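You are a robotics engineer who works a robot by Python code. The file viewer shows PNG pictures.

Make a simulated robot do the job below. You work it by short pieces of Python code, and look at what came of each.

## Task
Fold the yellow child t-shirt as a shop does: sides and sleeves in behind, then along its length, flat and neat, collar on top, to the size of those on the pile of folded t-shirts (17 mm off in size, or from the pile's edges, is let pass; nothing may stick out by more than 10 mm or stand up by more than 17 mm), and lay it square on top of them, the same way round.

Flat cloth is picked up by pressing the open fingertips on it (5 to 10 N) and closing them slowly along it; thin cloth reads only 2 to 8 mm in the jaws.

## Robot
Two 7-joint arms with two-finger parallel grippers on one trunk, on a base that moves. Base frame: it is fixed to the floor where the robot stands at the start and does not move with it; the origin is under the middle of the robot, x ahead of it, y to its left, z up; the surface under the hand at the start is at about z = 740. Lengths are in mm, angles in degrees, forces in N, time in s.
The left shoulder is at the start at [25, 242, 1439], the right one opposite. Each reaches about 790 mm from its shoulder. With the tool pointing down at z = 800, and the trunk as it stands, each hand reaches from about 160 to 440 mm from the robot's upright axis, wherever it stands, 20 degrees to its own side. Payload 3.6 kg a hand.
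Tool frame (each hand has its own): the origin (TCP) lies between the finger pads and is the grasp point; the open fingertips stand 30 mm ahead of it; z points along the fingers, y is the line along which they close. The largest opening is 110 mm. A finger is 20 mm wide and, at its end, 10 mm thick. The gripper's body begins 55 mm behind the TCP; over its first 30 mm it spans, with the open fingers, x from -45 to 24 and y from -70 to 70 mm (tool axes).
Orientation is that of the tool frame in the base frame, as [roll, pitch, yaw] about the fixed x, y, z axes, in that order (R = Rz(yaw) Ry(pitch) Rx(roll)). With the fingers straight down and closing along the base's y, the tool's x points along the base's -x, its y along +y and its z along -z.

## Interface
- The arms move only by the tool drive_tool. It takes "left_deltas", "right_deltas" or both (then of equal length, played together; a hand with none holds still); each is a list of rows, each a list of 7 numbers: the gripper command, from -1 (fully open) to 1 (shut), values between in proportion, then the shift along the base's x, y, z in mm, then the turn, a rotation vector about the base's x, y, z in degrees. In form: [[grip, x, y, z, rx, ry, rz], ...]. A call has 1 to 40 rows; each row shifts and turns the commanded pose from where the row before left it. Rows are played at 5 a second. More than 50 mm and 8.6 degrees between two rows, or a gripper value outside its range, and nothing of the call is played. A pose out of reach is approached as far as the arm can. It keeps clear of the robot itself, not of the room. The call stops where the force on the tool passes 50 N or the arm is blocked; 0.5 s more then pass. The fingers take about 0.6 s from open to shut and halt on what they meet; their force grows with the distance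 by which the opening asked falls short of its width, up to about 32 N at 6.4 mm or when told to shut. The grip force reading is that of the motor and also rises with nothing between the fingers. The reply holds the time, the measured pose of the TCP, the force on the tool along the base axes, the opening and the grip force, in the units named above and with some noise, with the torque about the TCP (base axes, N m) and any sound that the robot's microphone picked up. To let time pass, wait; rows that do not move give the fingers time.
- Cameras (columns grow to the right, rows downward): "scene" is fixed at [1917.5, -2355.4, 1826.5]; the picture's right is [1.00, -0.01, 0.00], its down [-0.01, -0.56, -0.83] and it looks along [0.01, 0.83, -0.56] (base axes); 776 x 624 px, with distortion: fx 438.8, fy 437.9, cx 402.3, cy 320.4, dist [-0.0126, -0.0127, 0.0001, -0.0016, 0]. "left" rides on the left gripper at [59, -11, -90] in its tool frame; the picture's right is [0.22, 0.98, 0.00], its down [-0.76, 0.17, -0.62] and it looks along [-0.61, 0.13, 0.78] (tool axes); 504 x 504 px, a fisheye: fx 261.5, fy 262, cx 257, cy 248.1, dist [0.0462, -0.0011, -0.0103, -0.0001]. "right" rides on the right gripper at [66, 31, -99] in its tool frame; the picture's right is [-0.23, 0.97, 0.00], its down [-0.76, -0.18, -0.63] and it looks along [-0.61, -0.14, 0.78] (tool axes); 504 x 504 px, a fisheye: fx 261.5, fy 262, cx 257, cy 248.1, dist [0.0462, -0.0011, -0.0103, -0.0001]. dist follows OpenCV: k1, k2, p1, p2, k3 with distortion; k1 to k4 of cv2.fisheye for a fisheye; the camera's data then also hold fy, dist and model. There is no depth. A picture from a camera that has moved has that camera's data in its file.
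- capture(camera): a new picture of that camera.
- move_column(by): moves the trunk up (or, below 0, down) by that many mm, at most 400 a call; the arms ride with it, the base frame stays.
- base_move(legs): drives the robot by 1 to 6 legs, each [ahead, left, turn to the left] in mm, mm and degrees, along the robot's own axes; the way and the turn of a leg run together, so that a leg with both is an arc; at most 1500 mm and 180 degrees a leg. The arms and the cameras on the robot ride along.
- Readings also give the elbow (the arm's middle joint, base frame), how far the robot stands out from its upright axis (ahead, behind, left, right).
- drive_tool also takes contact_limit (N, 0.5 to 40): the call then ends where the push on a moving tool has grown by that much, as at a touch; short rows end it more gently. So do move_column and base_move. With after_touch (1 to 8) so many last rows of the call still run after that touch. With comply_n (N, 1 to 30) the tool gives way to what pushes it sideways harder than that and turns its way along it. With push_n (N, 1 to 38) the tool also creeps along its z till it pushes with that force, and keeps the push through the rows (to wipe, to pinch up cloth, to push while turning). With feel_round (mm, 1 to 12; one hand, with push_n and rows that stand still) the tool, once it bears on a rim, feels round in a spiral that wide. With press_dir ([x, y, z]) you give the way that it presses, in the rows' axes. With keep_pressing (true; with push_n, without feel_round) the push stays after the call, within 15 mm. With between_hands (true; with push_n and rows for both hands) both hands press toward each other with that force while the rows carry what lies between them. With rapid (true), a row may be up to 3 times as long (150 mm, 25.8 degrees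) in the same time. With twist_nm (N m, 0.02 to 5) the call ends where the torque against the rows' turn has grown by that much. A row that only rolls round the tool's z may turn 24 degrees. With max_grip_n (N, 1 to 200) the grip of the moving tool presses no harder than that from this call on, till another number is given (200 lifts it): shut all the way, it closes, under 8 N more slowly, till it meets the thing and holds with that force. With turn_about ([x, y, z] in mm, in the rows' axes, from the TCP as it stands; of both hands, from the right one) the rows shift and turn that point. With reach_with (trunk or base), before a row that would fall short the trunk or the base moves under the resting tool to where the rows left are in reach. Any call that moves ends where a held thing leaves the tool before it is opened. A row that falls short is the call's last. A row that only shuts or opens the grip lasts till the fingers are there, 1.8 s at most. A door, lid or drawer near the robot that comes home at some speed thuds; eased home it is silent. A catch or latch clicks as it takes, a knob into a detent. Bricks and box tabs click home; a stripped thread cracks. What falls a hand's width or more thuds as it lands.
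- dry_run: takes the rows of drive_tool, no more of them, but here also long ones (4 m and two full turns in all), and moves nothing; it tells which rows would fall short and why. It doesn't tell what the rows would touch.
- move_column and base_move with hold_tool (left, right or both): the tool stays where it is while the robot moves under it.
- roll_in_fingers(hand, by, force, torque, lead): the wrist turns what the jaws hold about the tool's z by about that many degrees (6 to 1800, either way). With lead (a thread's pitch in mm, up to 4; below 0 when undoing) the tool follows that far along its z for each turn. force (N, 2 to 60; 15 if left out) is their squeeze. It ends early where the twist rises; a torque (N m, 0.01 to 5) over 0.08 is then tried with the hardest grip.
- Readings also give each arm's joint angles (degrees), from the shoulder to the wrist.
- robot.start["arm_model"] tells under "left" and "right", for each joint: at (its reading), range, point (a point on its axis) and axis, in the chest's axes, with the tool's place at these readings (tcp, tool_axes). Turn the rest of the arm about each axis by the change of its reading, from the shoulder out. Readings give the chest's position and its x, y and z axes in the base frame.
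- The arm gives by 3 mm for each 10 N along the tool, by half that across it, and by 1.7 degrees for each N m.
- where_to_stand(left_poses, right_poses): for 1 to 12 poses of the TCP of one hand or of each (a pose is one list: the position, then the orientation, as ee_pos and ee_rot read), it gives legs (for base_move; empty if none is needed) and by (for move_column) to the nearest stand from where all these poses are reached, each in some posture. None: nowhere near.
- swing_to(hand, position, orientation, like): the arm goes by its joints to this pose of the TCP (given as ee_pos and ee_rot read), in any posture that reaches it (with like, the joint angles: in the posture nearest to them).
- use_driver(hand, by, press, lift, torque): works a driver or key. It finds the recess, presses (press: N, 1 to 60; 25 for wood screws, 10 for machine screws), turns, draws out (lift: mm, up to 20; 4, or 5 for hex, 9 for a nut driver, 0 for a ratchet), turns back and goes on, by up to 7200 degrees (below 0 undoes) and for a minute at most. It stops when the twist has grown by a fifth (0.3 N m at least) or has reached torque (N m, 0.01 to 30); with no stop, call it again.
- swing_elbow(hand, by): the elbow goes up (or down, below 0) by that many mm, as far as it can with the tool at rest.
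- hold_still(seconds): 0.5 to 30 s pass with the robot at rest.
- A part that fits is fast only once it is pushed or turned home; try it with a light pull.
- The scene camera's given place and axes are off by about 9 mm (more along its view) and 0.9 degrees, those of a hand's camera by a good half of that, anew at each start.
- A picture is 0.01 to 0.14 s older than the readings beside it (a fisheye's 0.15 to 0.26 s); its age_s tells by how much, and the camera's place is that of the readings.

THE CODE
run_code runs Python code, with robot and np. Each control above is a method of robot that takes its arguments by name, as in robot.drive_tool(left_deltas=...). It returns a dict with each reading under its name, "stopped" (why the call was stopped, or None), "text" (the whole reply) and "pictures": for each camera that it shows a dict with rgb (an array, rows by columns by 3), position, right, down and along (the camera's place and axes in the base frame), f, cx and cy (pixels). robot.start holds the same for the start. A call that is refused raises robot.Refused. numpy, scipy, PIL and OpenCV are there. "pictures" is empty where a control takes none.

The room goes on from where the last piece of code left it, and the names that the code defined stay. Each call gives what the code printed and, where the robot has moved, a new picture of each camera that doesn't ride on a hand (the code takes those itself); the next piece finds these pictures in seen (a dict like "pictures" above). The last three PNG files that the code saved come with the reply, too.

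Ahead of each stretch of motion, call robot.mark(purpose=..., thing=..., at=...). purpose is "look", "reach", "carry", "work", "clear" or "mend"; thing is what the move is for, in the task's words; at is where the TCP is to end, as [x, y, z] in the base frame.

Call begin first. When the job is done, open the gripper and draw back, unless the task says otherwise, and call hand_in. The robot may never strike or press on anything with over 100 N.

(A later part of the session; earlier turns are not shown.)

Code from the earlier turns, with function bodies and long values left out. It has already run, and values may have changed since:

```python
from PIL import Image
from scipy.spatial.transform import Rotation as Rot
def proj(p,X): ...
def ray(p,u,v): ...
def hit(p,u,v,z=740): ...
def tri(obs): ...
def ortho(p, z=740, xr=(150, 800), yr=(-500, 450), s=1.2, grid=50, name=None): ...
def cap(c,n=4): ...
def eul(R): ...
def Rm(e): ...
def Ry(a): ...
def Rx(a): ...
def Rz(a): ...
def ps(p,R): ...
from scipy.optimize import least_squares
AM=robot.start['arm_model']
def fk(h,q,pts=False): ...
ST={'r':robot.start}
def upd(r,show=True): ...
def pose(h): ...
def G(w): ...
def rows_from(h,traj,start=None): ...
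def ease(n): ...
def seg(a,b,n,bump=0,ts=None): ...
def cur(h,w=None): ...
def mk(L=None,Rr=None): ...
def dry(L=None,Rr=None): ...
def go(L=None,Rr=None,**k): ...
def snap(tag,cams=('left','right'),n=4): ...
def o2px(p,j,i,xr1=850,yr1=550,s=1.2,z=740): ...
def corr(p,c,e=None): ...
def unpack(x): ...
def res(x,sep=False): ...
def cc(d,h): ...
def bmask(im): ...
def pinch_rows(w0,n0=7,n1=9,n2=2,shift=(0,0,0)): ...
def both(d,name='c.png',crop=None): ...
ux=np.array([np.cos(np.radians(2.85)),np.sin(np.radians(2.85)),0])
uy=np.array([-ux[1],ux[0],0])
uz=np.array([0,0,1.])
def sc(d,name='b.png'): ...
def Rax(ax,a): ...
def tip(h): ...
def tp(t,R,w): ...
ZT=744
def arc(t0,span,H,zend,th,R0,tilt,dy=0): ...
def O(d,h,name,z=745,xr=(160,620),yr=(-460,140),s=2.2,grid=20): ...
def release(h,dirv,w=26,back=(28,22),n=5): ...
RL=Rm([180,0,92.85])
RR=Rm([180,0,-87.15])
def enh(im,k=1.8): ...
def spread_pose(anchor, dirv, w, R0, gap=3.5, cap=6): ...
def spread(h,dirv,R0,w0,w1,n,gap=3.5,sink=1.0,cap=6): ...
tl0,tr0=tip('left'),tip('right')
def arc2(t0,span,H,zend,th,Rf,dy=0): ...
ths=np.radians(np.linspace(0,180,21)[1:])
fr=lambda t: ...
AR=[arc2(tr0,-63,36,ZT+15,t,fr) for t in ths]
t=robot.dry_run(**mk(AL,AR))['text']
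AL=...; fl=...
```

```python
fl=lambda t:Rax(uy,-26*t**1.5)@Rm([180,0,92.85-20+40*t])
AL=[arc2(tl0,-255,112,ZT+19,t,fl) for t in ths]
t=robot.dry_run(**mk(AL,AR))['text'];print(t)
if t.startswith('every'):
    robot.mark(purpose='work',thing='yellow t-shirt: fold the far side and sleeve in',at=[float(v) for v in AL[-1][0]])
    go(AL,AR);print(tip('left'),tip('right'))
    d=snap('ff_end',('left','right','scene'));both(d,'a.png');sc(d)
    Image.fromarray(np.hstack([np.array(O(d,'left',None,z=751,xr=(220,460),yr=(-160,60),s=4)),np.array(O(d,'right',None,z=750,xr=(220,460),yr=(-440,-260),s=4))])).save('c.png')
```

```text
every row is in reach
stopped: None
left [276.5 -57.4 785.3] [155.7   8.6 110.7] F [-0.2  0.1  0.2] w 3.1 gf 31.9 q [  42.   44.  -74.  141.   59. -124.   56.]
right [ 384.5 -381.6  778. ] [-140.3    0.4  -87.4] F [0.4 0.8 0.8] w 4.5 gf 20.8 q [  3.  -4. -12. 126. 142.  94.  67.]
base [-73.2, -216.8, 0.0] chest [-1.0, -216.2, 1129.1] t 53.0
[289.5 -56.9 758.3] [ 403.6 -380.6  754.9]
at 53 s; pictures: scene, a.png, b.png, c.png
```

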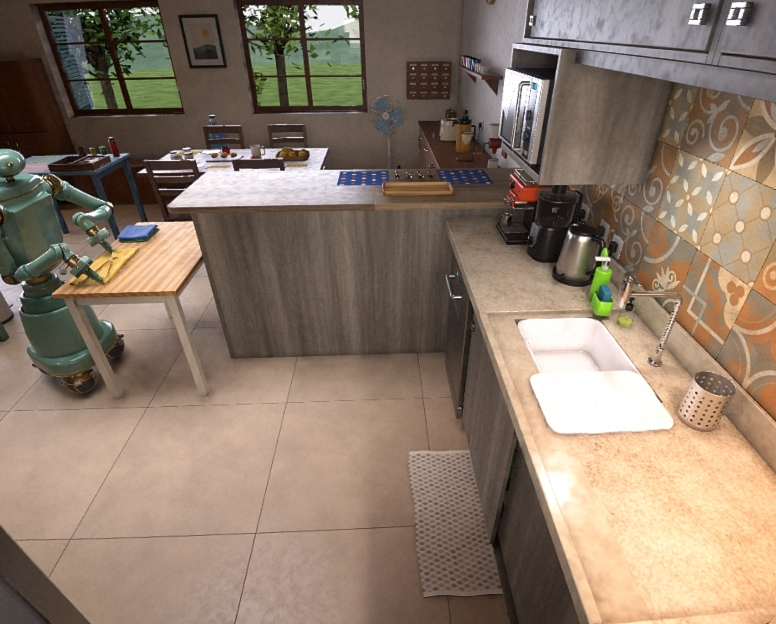

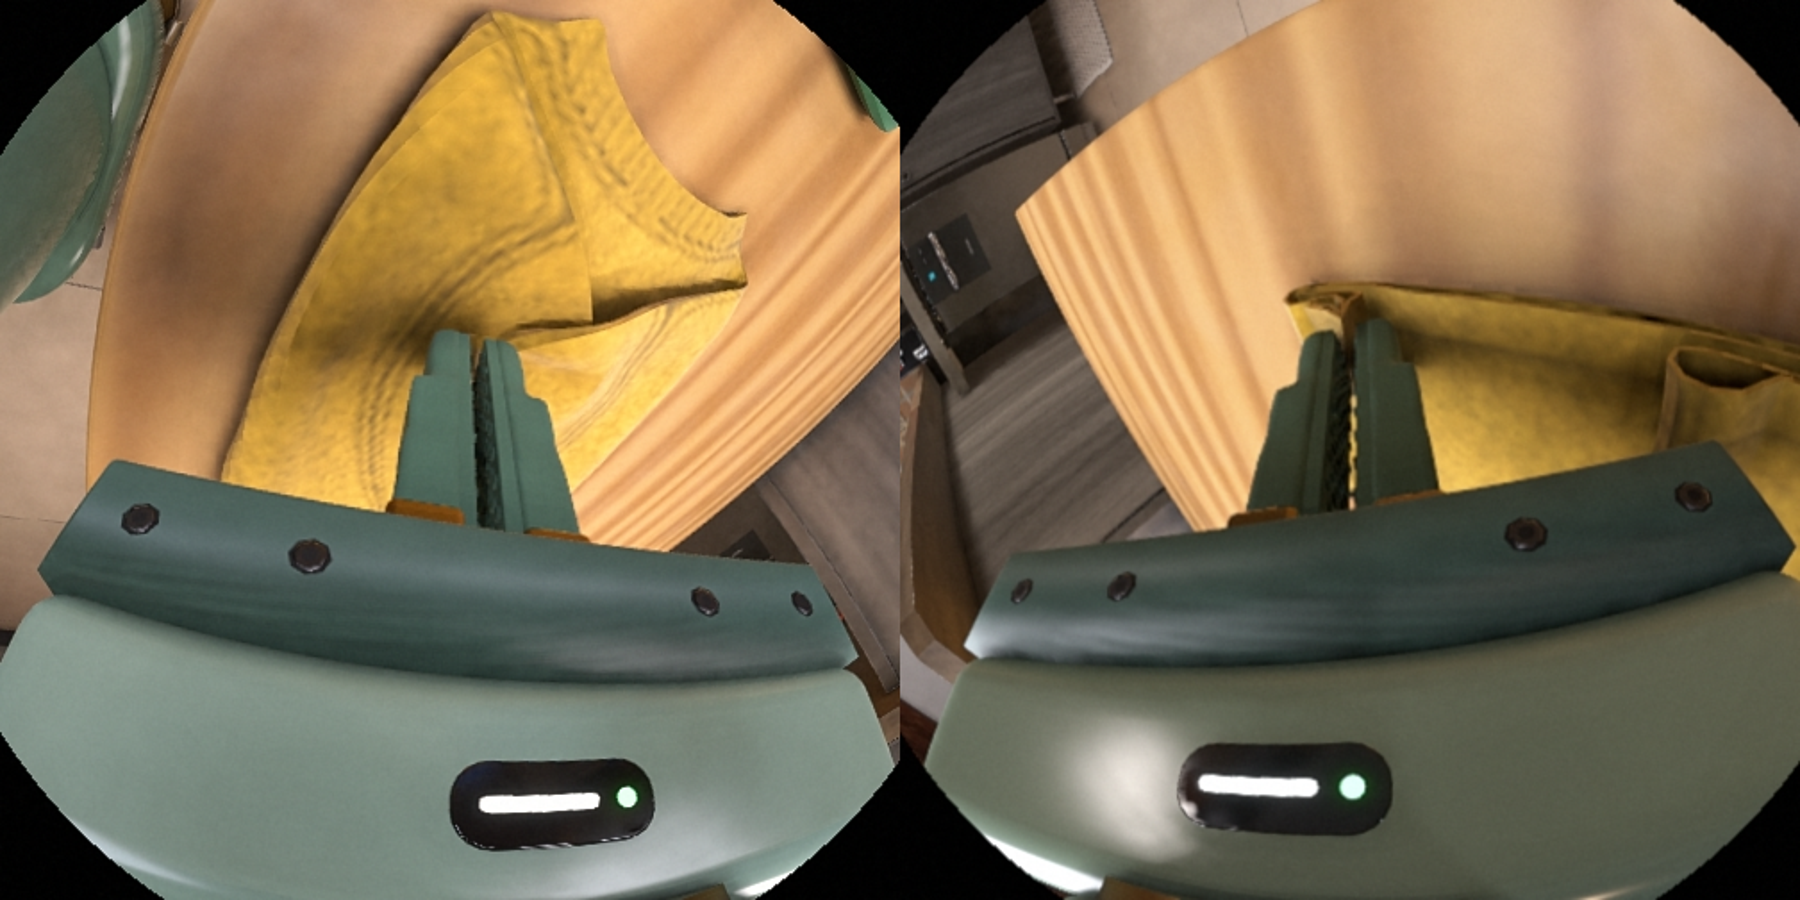

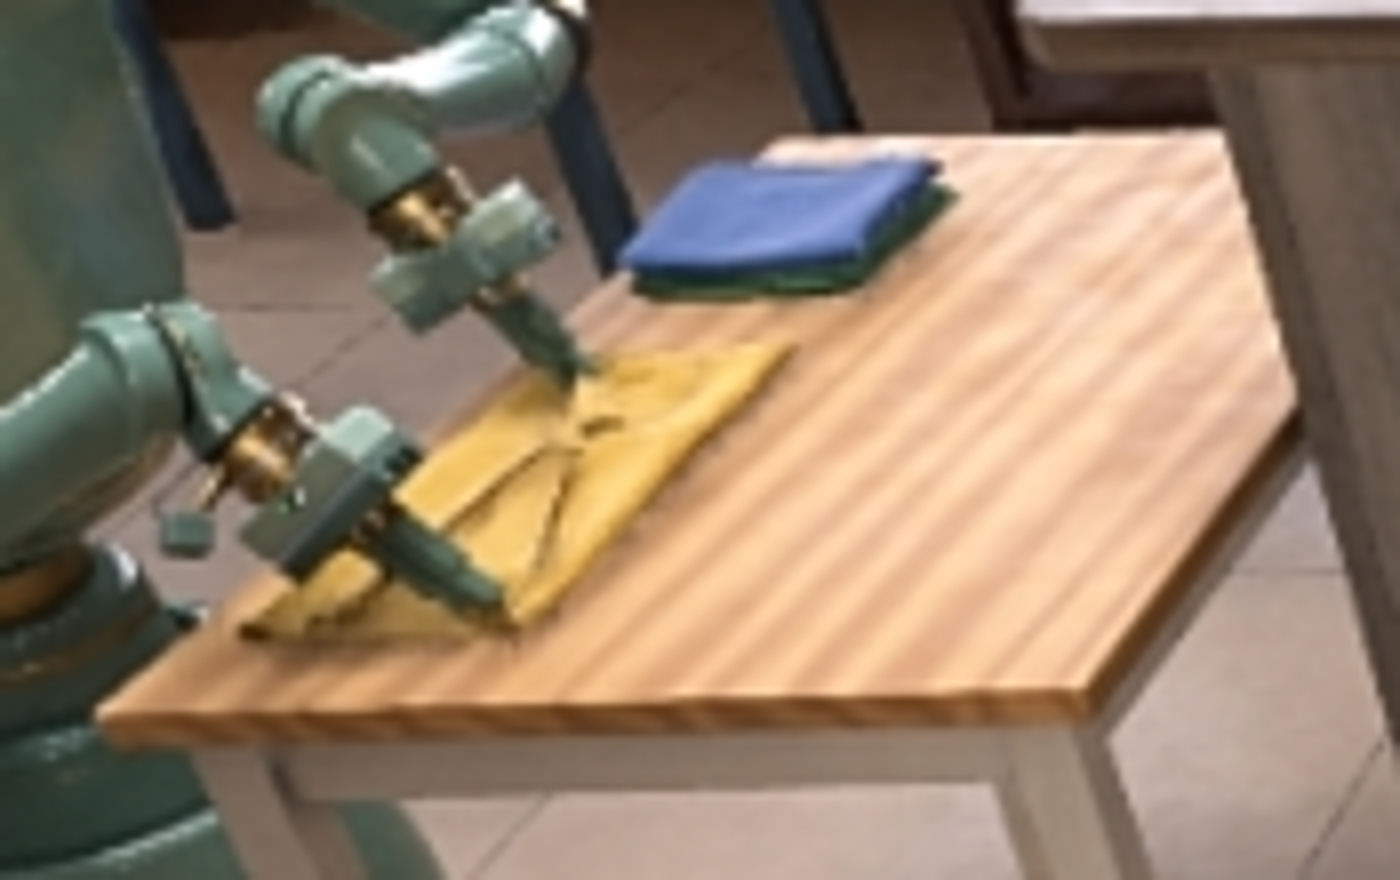

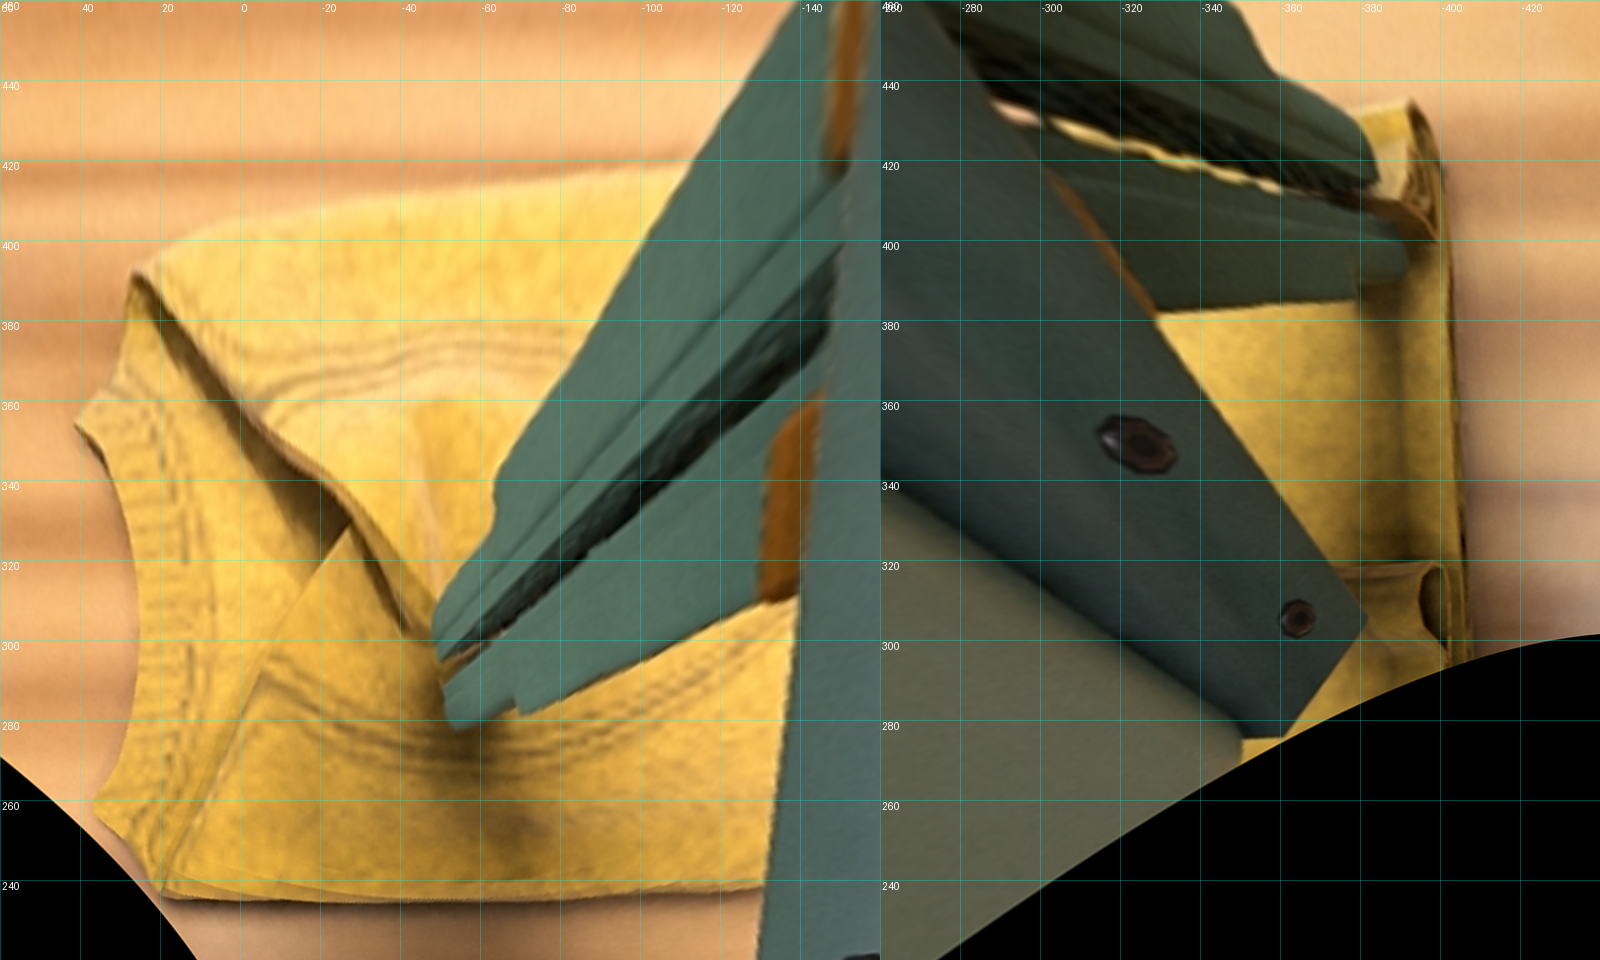

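```python
pL,RLc=pose('left');pR,RRc=pose('right')
L=[(pL+uz*1-ux*1,RLc,10),(pL+uz*3-ux*4,RLc,24),(pL+uz*9-ux*12,RLc,24)]
L+=seg(L[-1],([300,-110,850],RL,12),8)
Rr=[(pR+uz*2-ux*1,RRc,10),(pR+uz*5-ux*4,RRc,22),(pR+uz*11-ux*14,RRc,24)]
Rr+=seg((pR+uz*11-ux*14,RRc,24),([345,-325,850],RR,12),8)
t=robot.dry_run(**mk(L,Rr))['text'];print(t)
if t.startswith('every'):
    robot.mark(purpose='clear',thing='yellow t-shirt: far side',at=[300,-110,850])
    go(L,Rr)
    d=snap('ff_rel',('left','right','scene'));both(d,'a.png',(0,330,60,440));sc(d)
    Image.fromarray(np.hstack([np.array(O(d,'left',None,z=751,xr=(220,460),yr=(-200,60),s=3.6)),np.array(O(d,'right',None,z=750,xr=(220,460),yr=(-440,-200),s=3.6))])).save('c.png')
```

```text
every row is in reach
stopped: None
left [ 299.5 -109.7  850.6] [179.9   0.1  92.8] F [-0.2 -0.1 -0.3] w 11.5 gf 0.0 q [  66.   32.  -70.  127.  116. -136.   50.]
right [ 344.8 -325.   849.1] [-179.9   -0.2  -86.9] F [0.4 0.3 0.1] w 11.5 gf 0.1 q [ 54.  24. -52. 117. 160. 164.  82.]
base [-73.2, -216.8, 0.0] chest [-0.8, -216.1, 1128.7] t 56.3
at 56 s; pictures: scene, a.png, b.png, c.png
```

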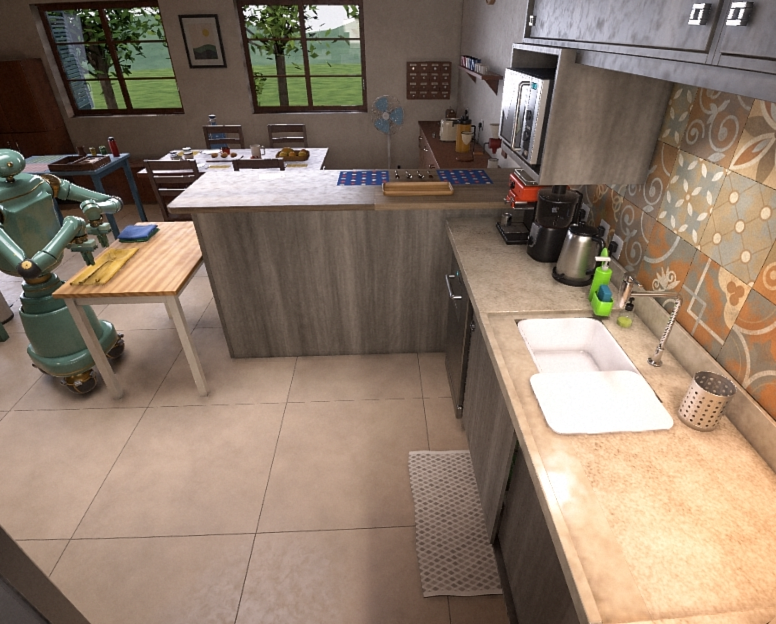

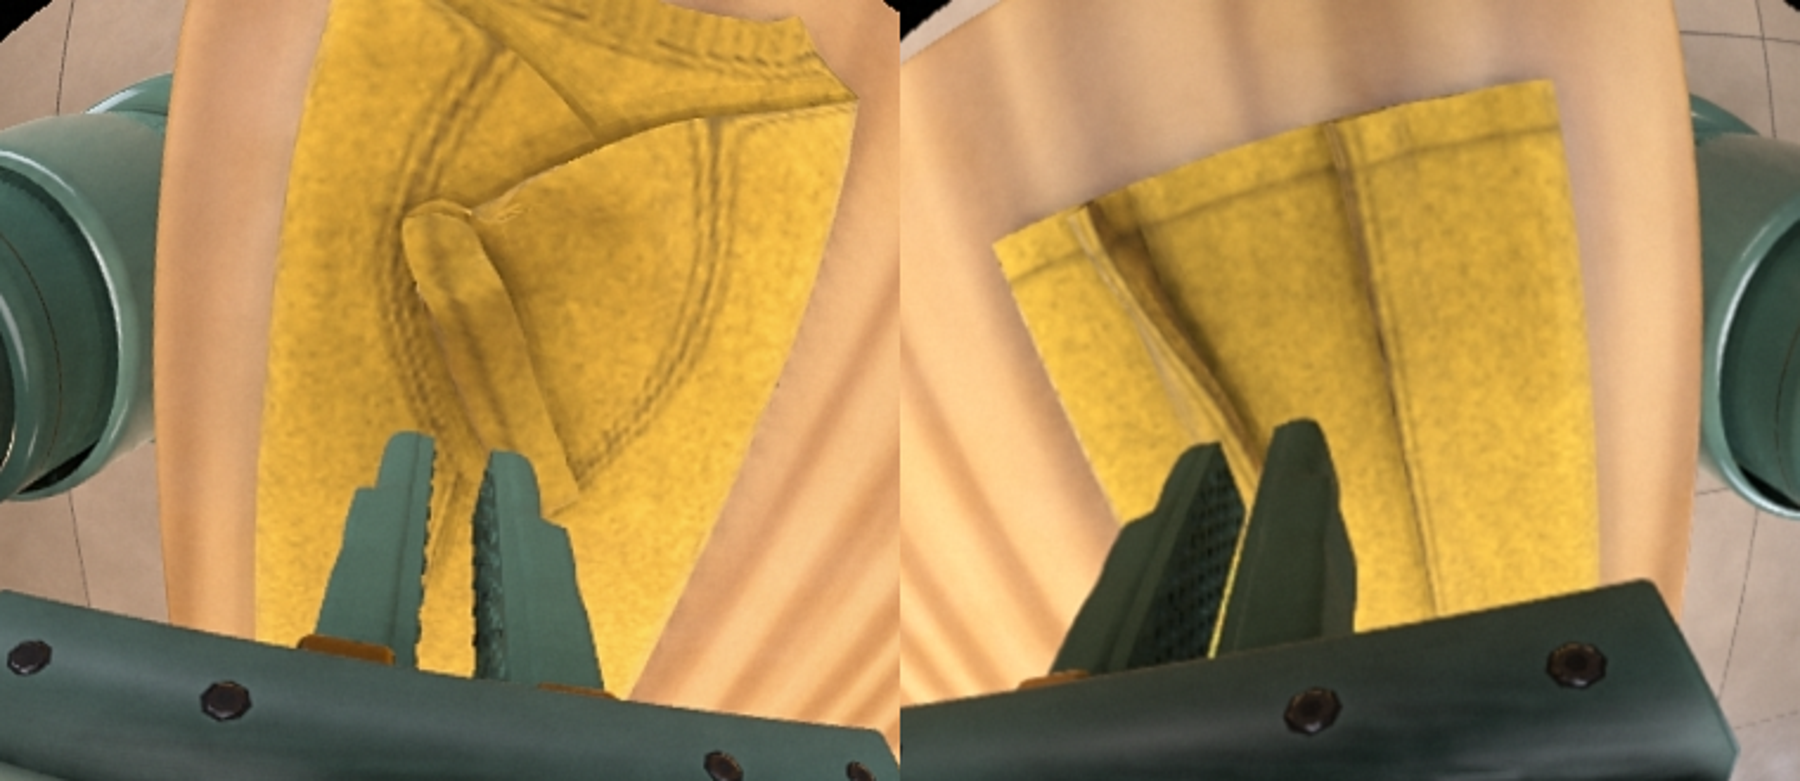

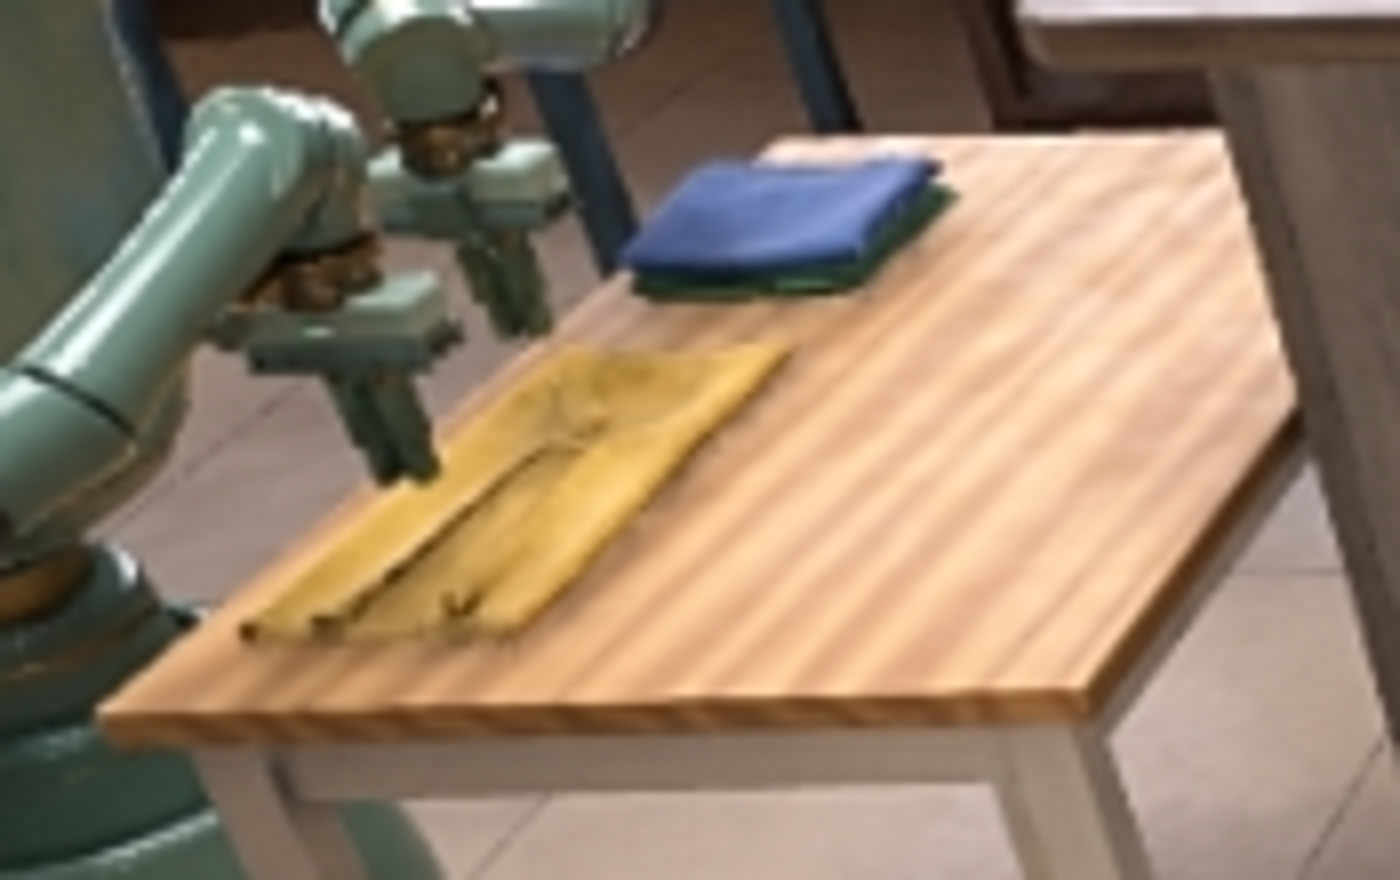

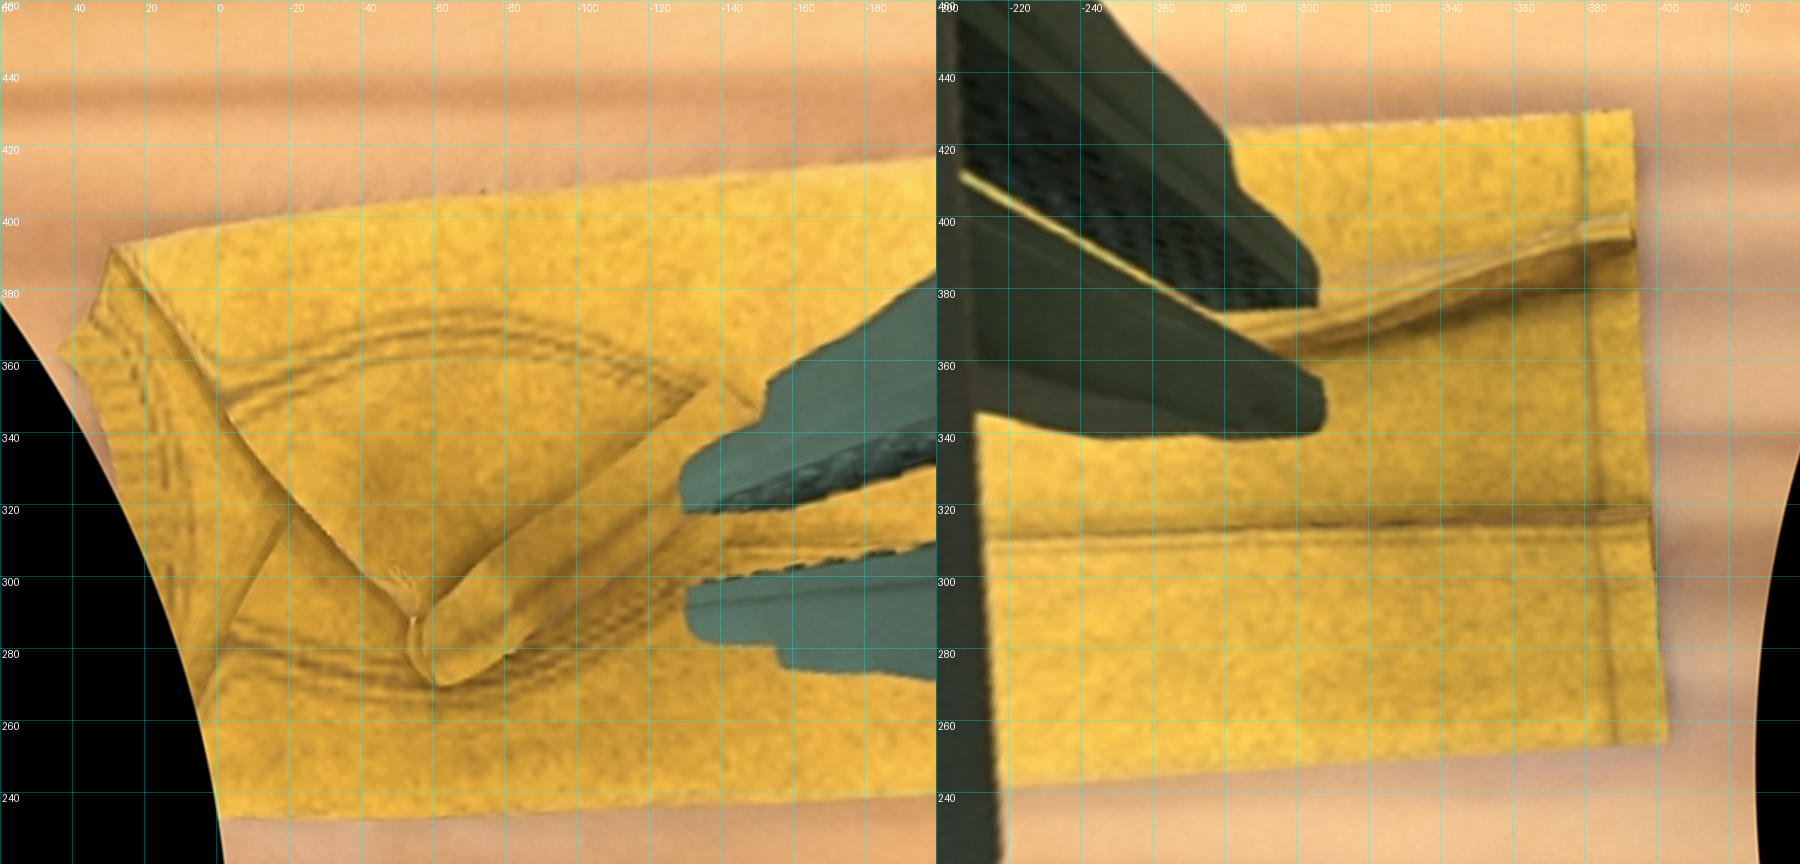

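```python
dL=np.array([-np.cos(np.radians(28)),-np.sin(np.radians(28)),0]);R0L=Rm([180,0,118]);dR=-ux;R0R=RR
L=seg(cur('left',12),spread_pose([352,-60,753],dL,4,R0L),9,bump=10)
Rr=seg(cur('right',12),spread_pose([417.5,-377,775],dR,4,R0R),6)+seg(spread_pose([417.5,-377,775],dR,4,R0R),spread_pose([417.5,-377,751],dR,4,R0R),3)
t=robot.dry_run(**mk(L,Rr))['text'];print(t)
if t.startswith('every'):
    robot.mark(purpose='mend',thing='yellow t-shirt: smooth far cuff and far hem corner',at=[310,-82,779])
    go(L,Rr)
    still=lambda w,n:[[G(w),0,0,0,0,0,0]]*n
    upd(robot.drive_tool(left_deltas=still(4,6),right_deltas=still(4,6),push_n=4))
    print(tip('left'),tip('right'))
    d=snap('sm2a');both(d,'a.png',(40,330,100,410))
```

```text
every row is in reach
stopped: None
left [353.1 -59.7 782.9] [-173.8   -0.3  118.1] F [-0.4 -0.3 -0.1] w 4.2 gf 0.1 q [  54.   36.  -59.  110.  105. -126.   44.]
right [ 419.1 -376.7  780.9] [174.1  -0.1 -87.1] F [ 0.7  0.3 -0.1] w 4.5 gf 0.0 q [ 48.  19. -39.  93. 157. 152.  65.]
base [-73.2, -216.8, 0.0] chest [-0.7, -216.3, 1128.6] t 58.6
stopped: None
left [353.  -59.9 778.4] [-173.9   -0.2  118. ] F [-1.1  1.1  5.6] w 4.2 gf 0.1 q [  53.   36.  -59.  110.  104. -125.   43.]
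right [ 418.  -376.7  776.3] [174.2  -0.1 -87.2] F [-0.3 -0.1  3.5] w 4.2 gf 0.1 q [ 47.  18. -38.  93. 157. 152.  65.]
base [-73.2, -216.8, 0.0] chest [-1.4, -216.2, 1128.7] t 60.1
[350.1 -61.3 748.6] [ 415.  -376.9  746.5]
at 60 s; pictures: scene, a.png
```

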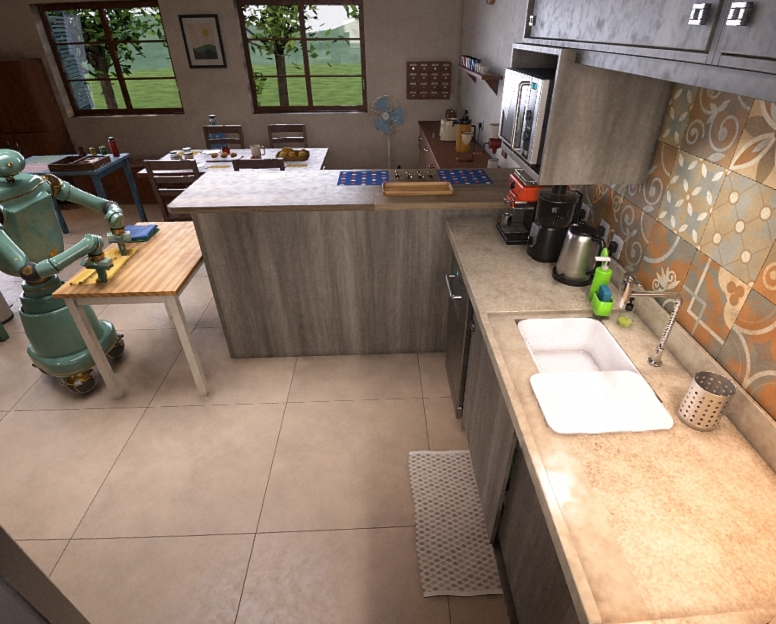

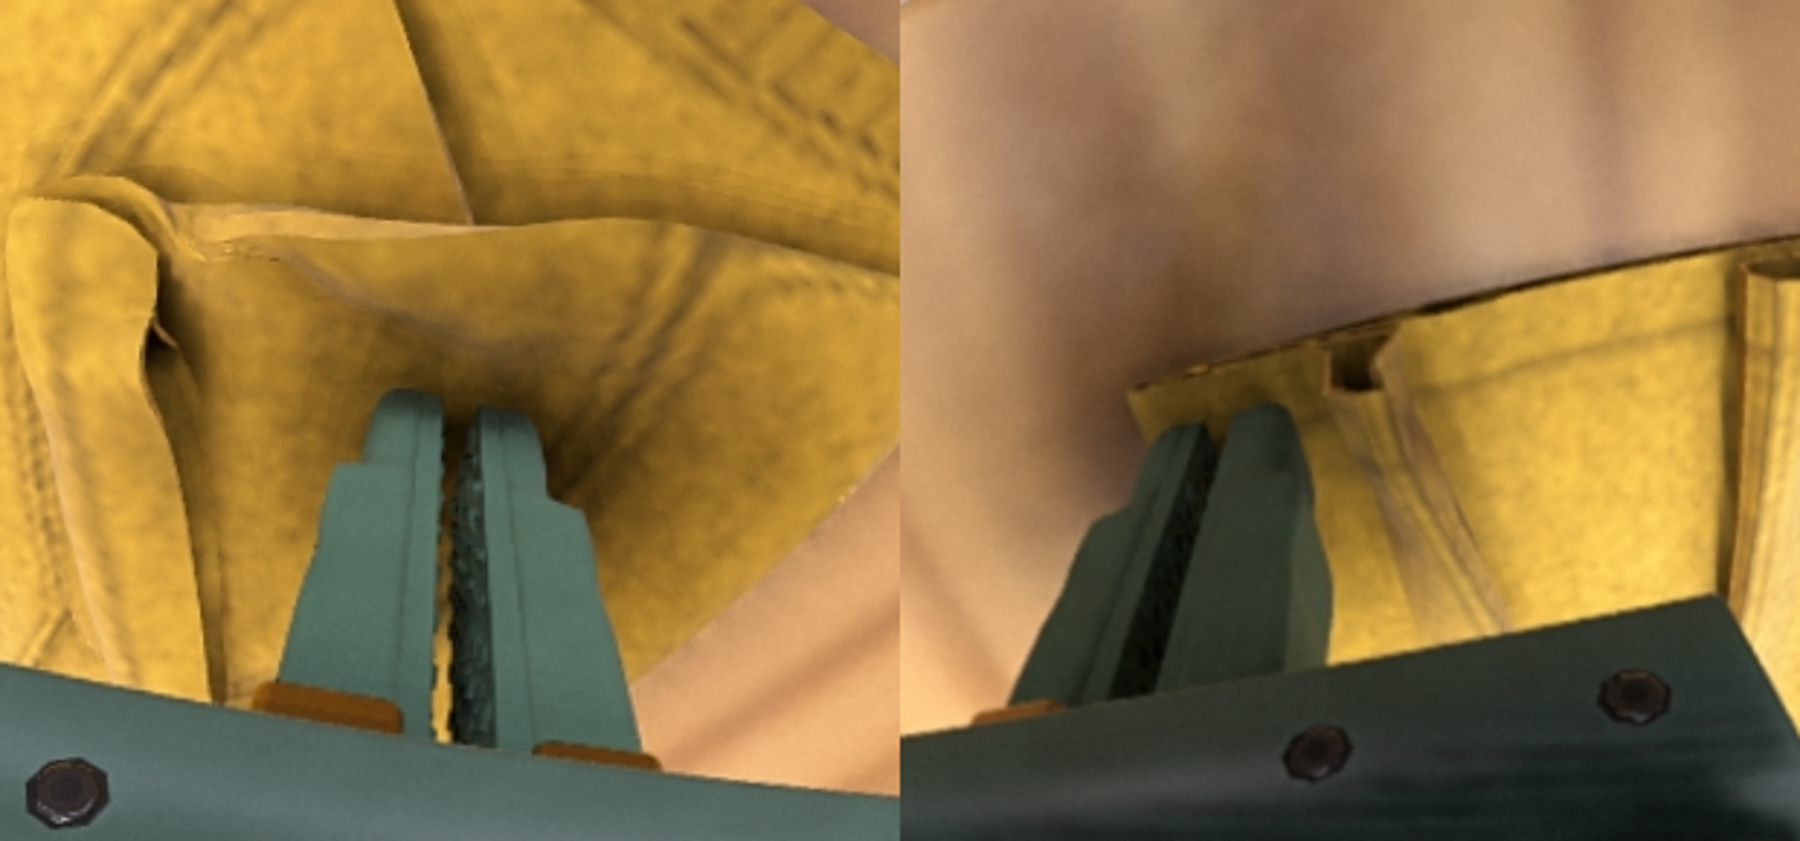

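```python
L=spread('left',dL,R0L,4,98,15,gap=4,sink=0.5);Rr=spread('right',dR,R0R,4,64,15,gap=3,sink=0.8)
t=robot.dry_run(**mk(L,Rr))['text'];print(t)
if t.startswith('every'):
    go(L,Rr)
    d=snap('sm2b',('left','right','scene'));both(d,'a.png',(0,330,60,440));sc(d)
```

```text
every row is in reach
stopped: None
left [309.7 -82.3 779.2] [-178.2    0.3  118.1] F [0.5 0.4 3.5] w 98.3 gf 0.2 q [  52.   36.  -65.  120.   99. -126.   55.]
right [ 386.6 -378.3  777.2] [178.1   0.1 -86.9] F [1.2 0.6 3.7] w 64.4 gf 0.4 q [ 41.  21. -37. 104. 154. 152.  68.]
base [-73.2, -216.8, 0.0] chest [-1.0, -216.1, 1128.6] t 63.7
at 64 s; pictures: scene, a.png, b.png
```

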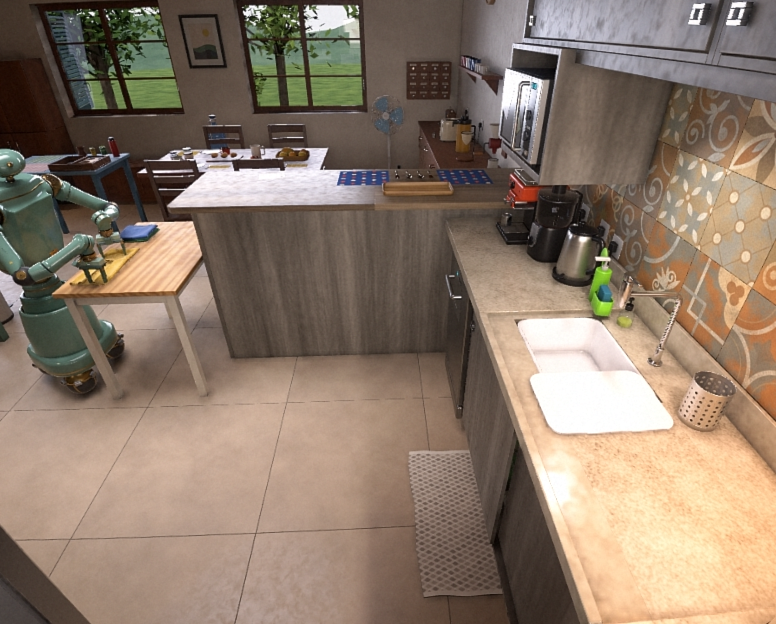

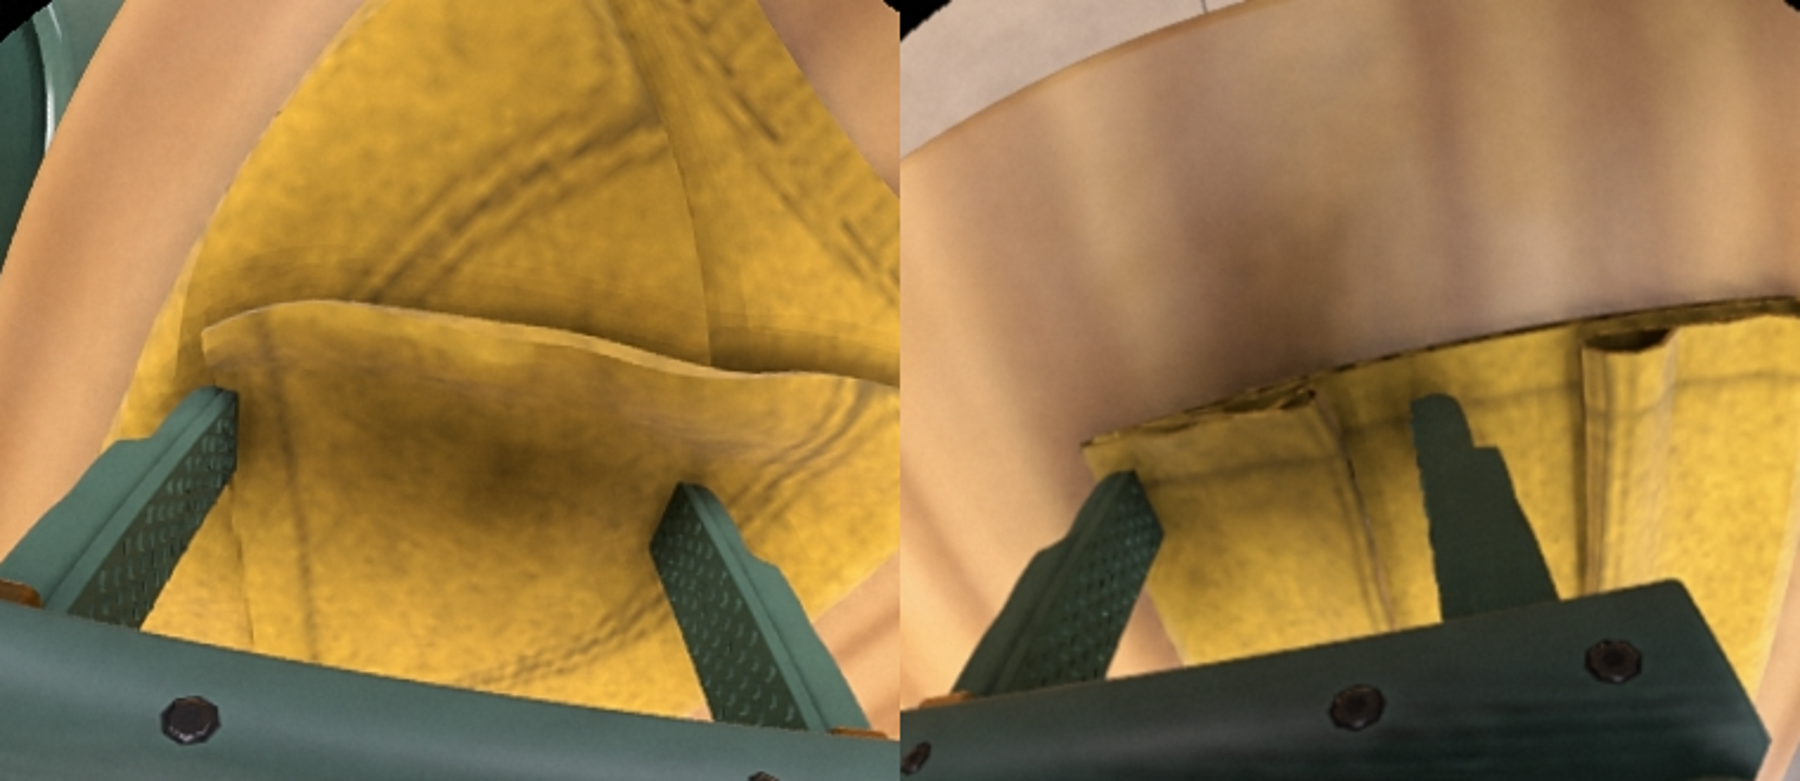

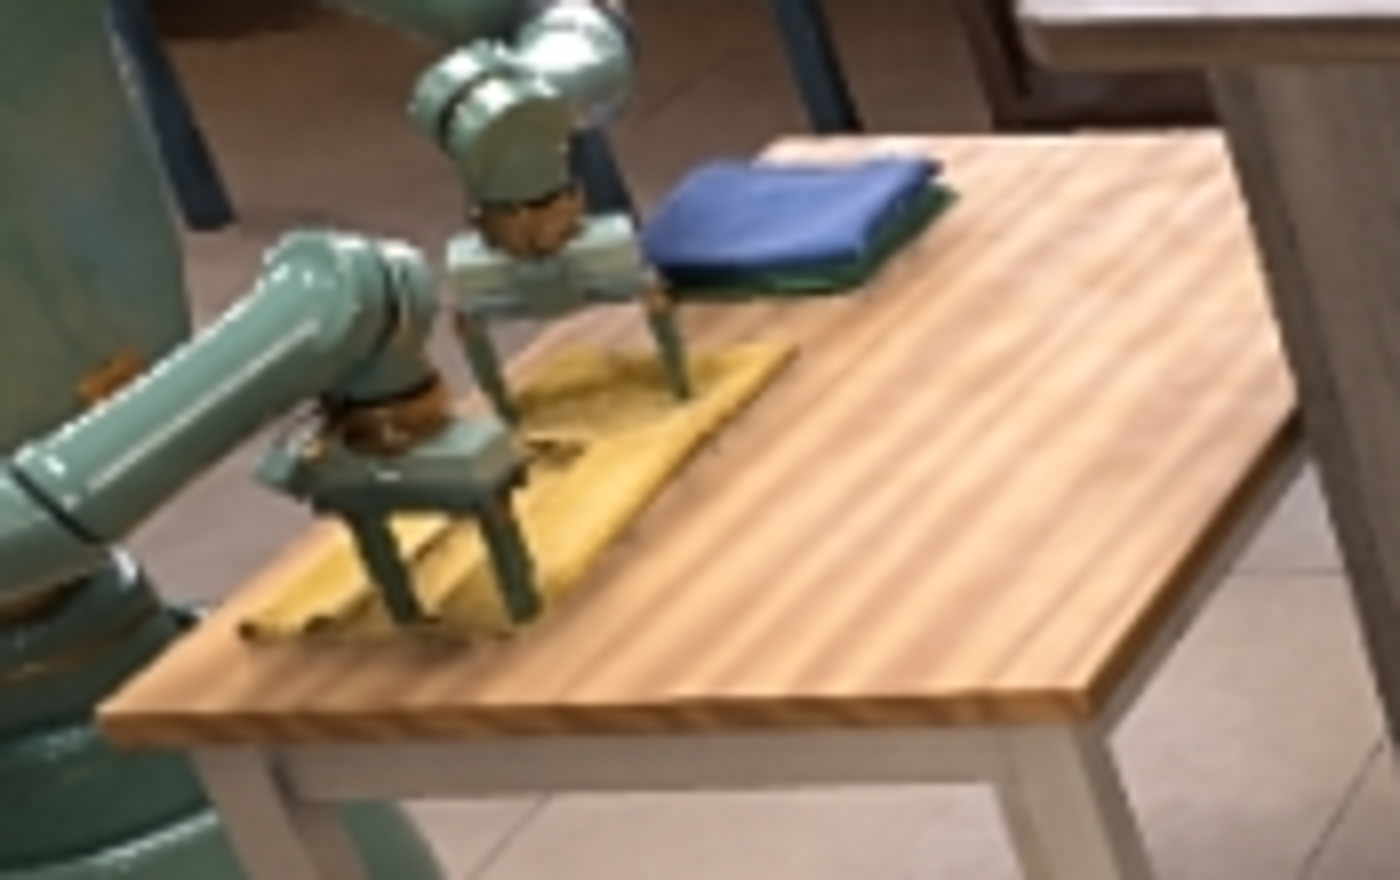

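```python
print(ST['r']['chest axes'],ST['r']['chest position'],ST['r']['left_elbow'],ST['r']['right_elbow'])
def chest(base,cz):
    x=np.interp(cz,[1128,1238,1438],[72,36.5,5.5]);pit=np.interp(cz,[1128,1238,1438],[np.degrees(np.arcsin(ST['pit'])),6.0,0.84])
    return np.array([base[0],base[1],0])+Rz(base[2])@np.array([x,0,cz]),Rz(base[2])@Ry(pit)
ST['pit']=-ST['r']['chest axes'][0][2]
def ik(h,p,R,C,q0,elb=None):
    c,CR=C;pt=CR.T@(np.array(p)-c);Rt=CR.T@R;rg=np.array(AM[h]['range'])
    def f(q):
        P_,RT,J,_=fk(h,q,True)
        e=list(P_-pt)+list(300*Rot.from_matrix(RT@Rt.T).as_rotvec())
        e+=list(0.004*(q-q0))
        if elb is not None: e.append(0.01*(q[1]-elb))
        return e
    s=least_squares(f,np.clip(q0,rg[:,0]+3,rg[:,1]-3),bounds=(rg[:,0]+2,rg[:,1]-2),max_nfev=60)
    P_,RT,J,_=fk(h,s.x,True)
    return s.x,np.linalg.norm(s.fun[:6]),np.vstack([J,P_])@CR.T+c
def segd(a,b,c,d):
    t=np.linspace(0,1,12)[:,None];A=a+(b-a)*t;B=c+(d-c)*t
    return np.linalg.norm(A[:,None]-B[None],axis=2).min()
def armgap(JL,JR):
    sg=lambda J:[(J[1],J[3]),(J[3],J[4]),(J[4],J[5]),(J[5],J[6])]
    return min(segd(*a,*b) for a in sg(JL) for b in sg(JR))
RF=Rm([180,0,2.85]);RN=Rm([180,0,182.85])
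def pairs(y,zt,tilt):
    xc=342-(y+385)*0.05
    return tp([xc+73,y+4,zt],Rax(ux,-tilt)@RF,0)[:2],tp([xc-73,y-4,zt],Rax(ux,-tilt)@RN,0)[:2]
qL=np.array(ST['r']['left_joint angles']);qR=np.array(ST['r']['right_joint angles'])
for cz in [1128,1200]:
  for far in ['left','right']:
    for y,zt,tilt,by in [(-380,745,0,-217),(-380,745,0,-300),(-180,900,0,-217),(-180,900,0,-60),(10,765,35,-60),(10,765,35,30),(10,765,20,-60),(10,765,0,-217)]:
        C=chest((-73,by,0),cz);F,N=pairs(y,zt,tilt)
        a,b=(F,N) if far=='left' else (N,F)
        ql=qL.copy();qr=qR.copy();ql[6]=-50 if far=='left' else 120;qr[6]=140 if far=='left' else -20
        l=ik('left',*a,C,ql,45);r_=ik('right',*b,C,qr,45)
        print(cz,far,(y,zt,tilt,by),'err %.0f %.0f gap %.0f'%(l[1],r_[1],armgap(l[2],r_[2])),l[0].round(),r_[0].round())
```

```text
[[0.9788, -0.0013, -0.2049], [0.0014, 1.0, -0.0001], [0.2049, -0.0002, 0.9788]] [-1.0, -216.1, 1128.6] [203.2, 185.1, 928.0] [183.0, -554.9, 875.9]
1128 left (-380, 745, 0, -217) err 9 0 gap 138 [ 80. -21. -90.  45.  99. -97. -80.] [ 27.  31. -41. 130. 151. 155. 169.]
1128 left (-380, 745, 0, -300) err 0 4 gap 140 [  73.   -5.  -80.   67.   94. -109.  -72.] [ 33.  19. -52. 123. 140. 162. 170.]
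1128 left (-180, 900, 0, -217) err 0 115 gap 104 [  86.   17.  -71.   99.  126. -134.  -51.] [ 50.   1. -53. 111. 149. 162. 170.]
1128 left (-180, 900, 0, -60) err 0 90 gap 147 [  92.  -10.  -78.   69.  119. -123.  -57.] [ 42.  33. -41. 138. 162. 162. 170.]
1128 left (10, 765, 35, -60) err 0 96 gap 102 [  47.   36.  -51.  104.   95.  -85. -105.] [ 50. -21. -75.  62. 128. 162. 170.]
1128 left (10, 765, 35, 30) err 0 61 gap 177 [ 56.  26. -64. 100.  88. -78. -96.] [  3. -21. -45. 103.  49. 162. 124.]
1128 left (10, 765, 20, -60) err 0 72 gap 108 [ 58.  32. -62. 105.  94. -98. -87.] [ 41. -19. -65.  76. 118. 162. 170.]
1128 left (10, 765, 0, -217) err 0 81 gap 178 [  55.   43.  -54.  108.  101. -122.  -84.] [ 35. -21. -61.  92. 120. 162. 170.]
1128 right (-380, 745, 0, -217) err 0 0 gap 94 [  64.  -17.  -85.   77.   92. -119.  134.] [ 45.  21. -39.  99. 162. 143. -16.]
1128 right (-380, 745, 0, -300) err 0 0 gap 108 [  64.   -2.  -85.   97.   96. -124.  140.] [ 50.  11. -48.  92. 162. 141.  -6.]
1128 right (-180, 900, 0, -217) err 0 8 gap 137 [  93.   18.  -83.  127.  128. -122.  153.] [ 74.  -3. -56.  86. 162. 162.  -4.]
1128 right (-180, 900, 0, -60) err 0 41 gap 127 [  94.  -10.  -85.   98.  124. -121.  152.] [ 64.  21. -48. 106. 162. 162. -14.]
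1128 right (10, 765, 35, -60) err 0 35 gap 132 [ 28.  44. -50. 133.  79. -85.  91.] [ 74. -21. -85.  52. 162. 154.   3.]
1128 right (10, 765, 35, 30) err 0 0 gap 137 [ 43.  31. -69. 127.  71. -84. 107.] [ 74. -10. -87.  63. 158. 162.  -3.]
1128 right (10, 765, 20, -60) err 0 0 gap 129 [  44.   38.  -65.  133.   83. -105.  115.] [ 68. -20. -70.  54. 158. 145.   4.]
1128 right (10, 765, 0, -217) err 0 82 gap 129 [  35.   53.  -50.  138.   98. -127.  115.] [ 56. -21. -59.  68. 162. 125.  18.]
1200 left (-380, 745, 0, -217) err 34 0 gap 129 [ 69. -21. -90.  37.  89. -85. -91.] [ 15.  24. -36. 116. 154. 135. 170.]
1200 left (-380, 745, 0, -300) err 0 0 gap 130 [ 65. -12. -82.  46.  84. -94. -90.] [ 18.  12. -43. 110. 142. 141. 170.]
1200 left (-180, 900, 0, -217) err 0 60 gap 126 [  76.   16.  -75.   91.  111. -122.  -65.] [ 40.  -1. -55. 108. 139. 162. 170.]
1200 left (-180, 900, 0, -60) err 0 39 gap 138 [  80.  -13.  -79.   60.  105. -115.  -69.] [ 38.  30. -45. 130. 158. 162. 170.]
1200 left (10, 765, 35, -60) err 0 38 gap 122 [  42.   31.  -54.   89.   92.  -76. -119.] [ 39. -21. -71.  60. 116. 162. 170.]
1200 left (10, 765, 35, 30) err 0 20 gap 135 [  49.   21.  -65.   84.   86.  -69. -111.] [ 11. -21. -43.  84.  63. 162. 137.]
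1200 left (10, 765, 20, -60) err 0 8 gap 120 [  52.   28.  -65.   90.   87.  -86. -101.] [ 34. -17. -65.  74. 116. 162. 170.]
1200 left (10, 765, 0, -217) err 0 104 gap 184 [  49.   39.  -60.   94.   88. -106.  -98.] [ 26. -21. -56.  86. 123. 151. 170.]
1200 right (-380, 745, 0, -217) err 0 0 gap 69 [  55.  -19.  -86.   62.   78. -105.  117.] [ 36.  13. -34.  83. 162. 125. -16.]
1200 right (-380, 745, 0, -300) err 0 0 gap 86 [  53.   -2.  -85.   84.   81. -111.  123.] [ 41.   5. -41.  76. 162. 123.  -6.]
1200 right (-180, 900, 0, -217) err 0 0 gap 124 [  74.   20.  -83.  121.  114. -125.  145.] [ 62.  -5. -54.  78. 162. 148.  -2.]
1200 right (-180, 900, 0, -60) err 0 0 gap 115 [  76.   -9.  -85.   92.  111. -123.  145.] [ 56.  19. -47.  99. 162. 157. -16.]
1200 right (10, 765, 35, -60) err 0 57 gap 125 [ 25.  42. -57. 119.  74. -70.  78.] [ 61. -21. -80.  44. 162. 135.  10.]
1200 right (10, 765, 35, 30) err 0 0 gap 116 [ 36.  30. -71. 113.  65. -70.  92.] [ 58. -19. -72.  39. 150. 137.   1.]
1200 right (10, 765, 20, -60) err 0 20 gap 120 [ 37.  37. -68. 120.  73. -90. 100.] [ 57. -21. -67.  44. 162. 125.  11.]
1200 right (10, 765, 0, -217) err 0 98 gap 123 [  31.   50.  -58.  124.   81. -110.  100.] [ 46. -21. -56.  61. 162. 111.  21.]
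at 64 s; pictures: none, as the robot has not moved
```

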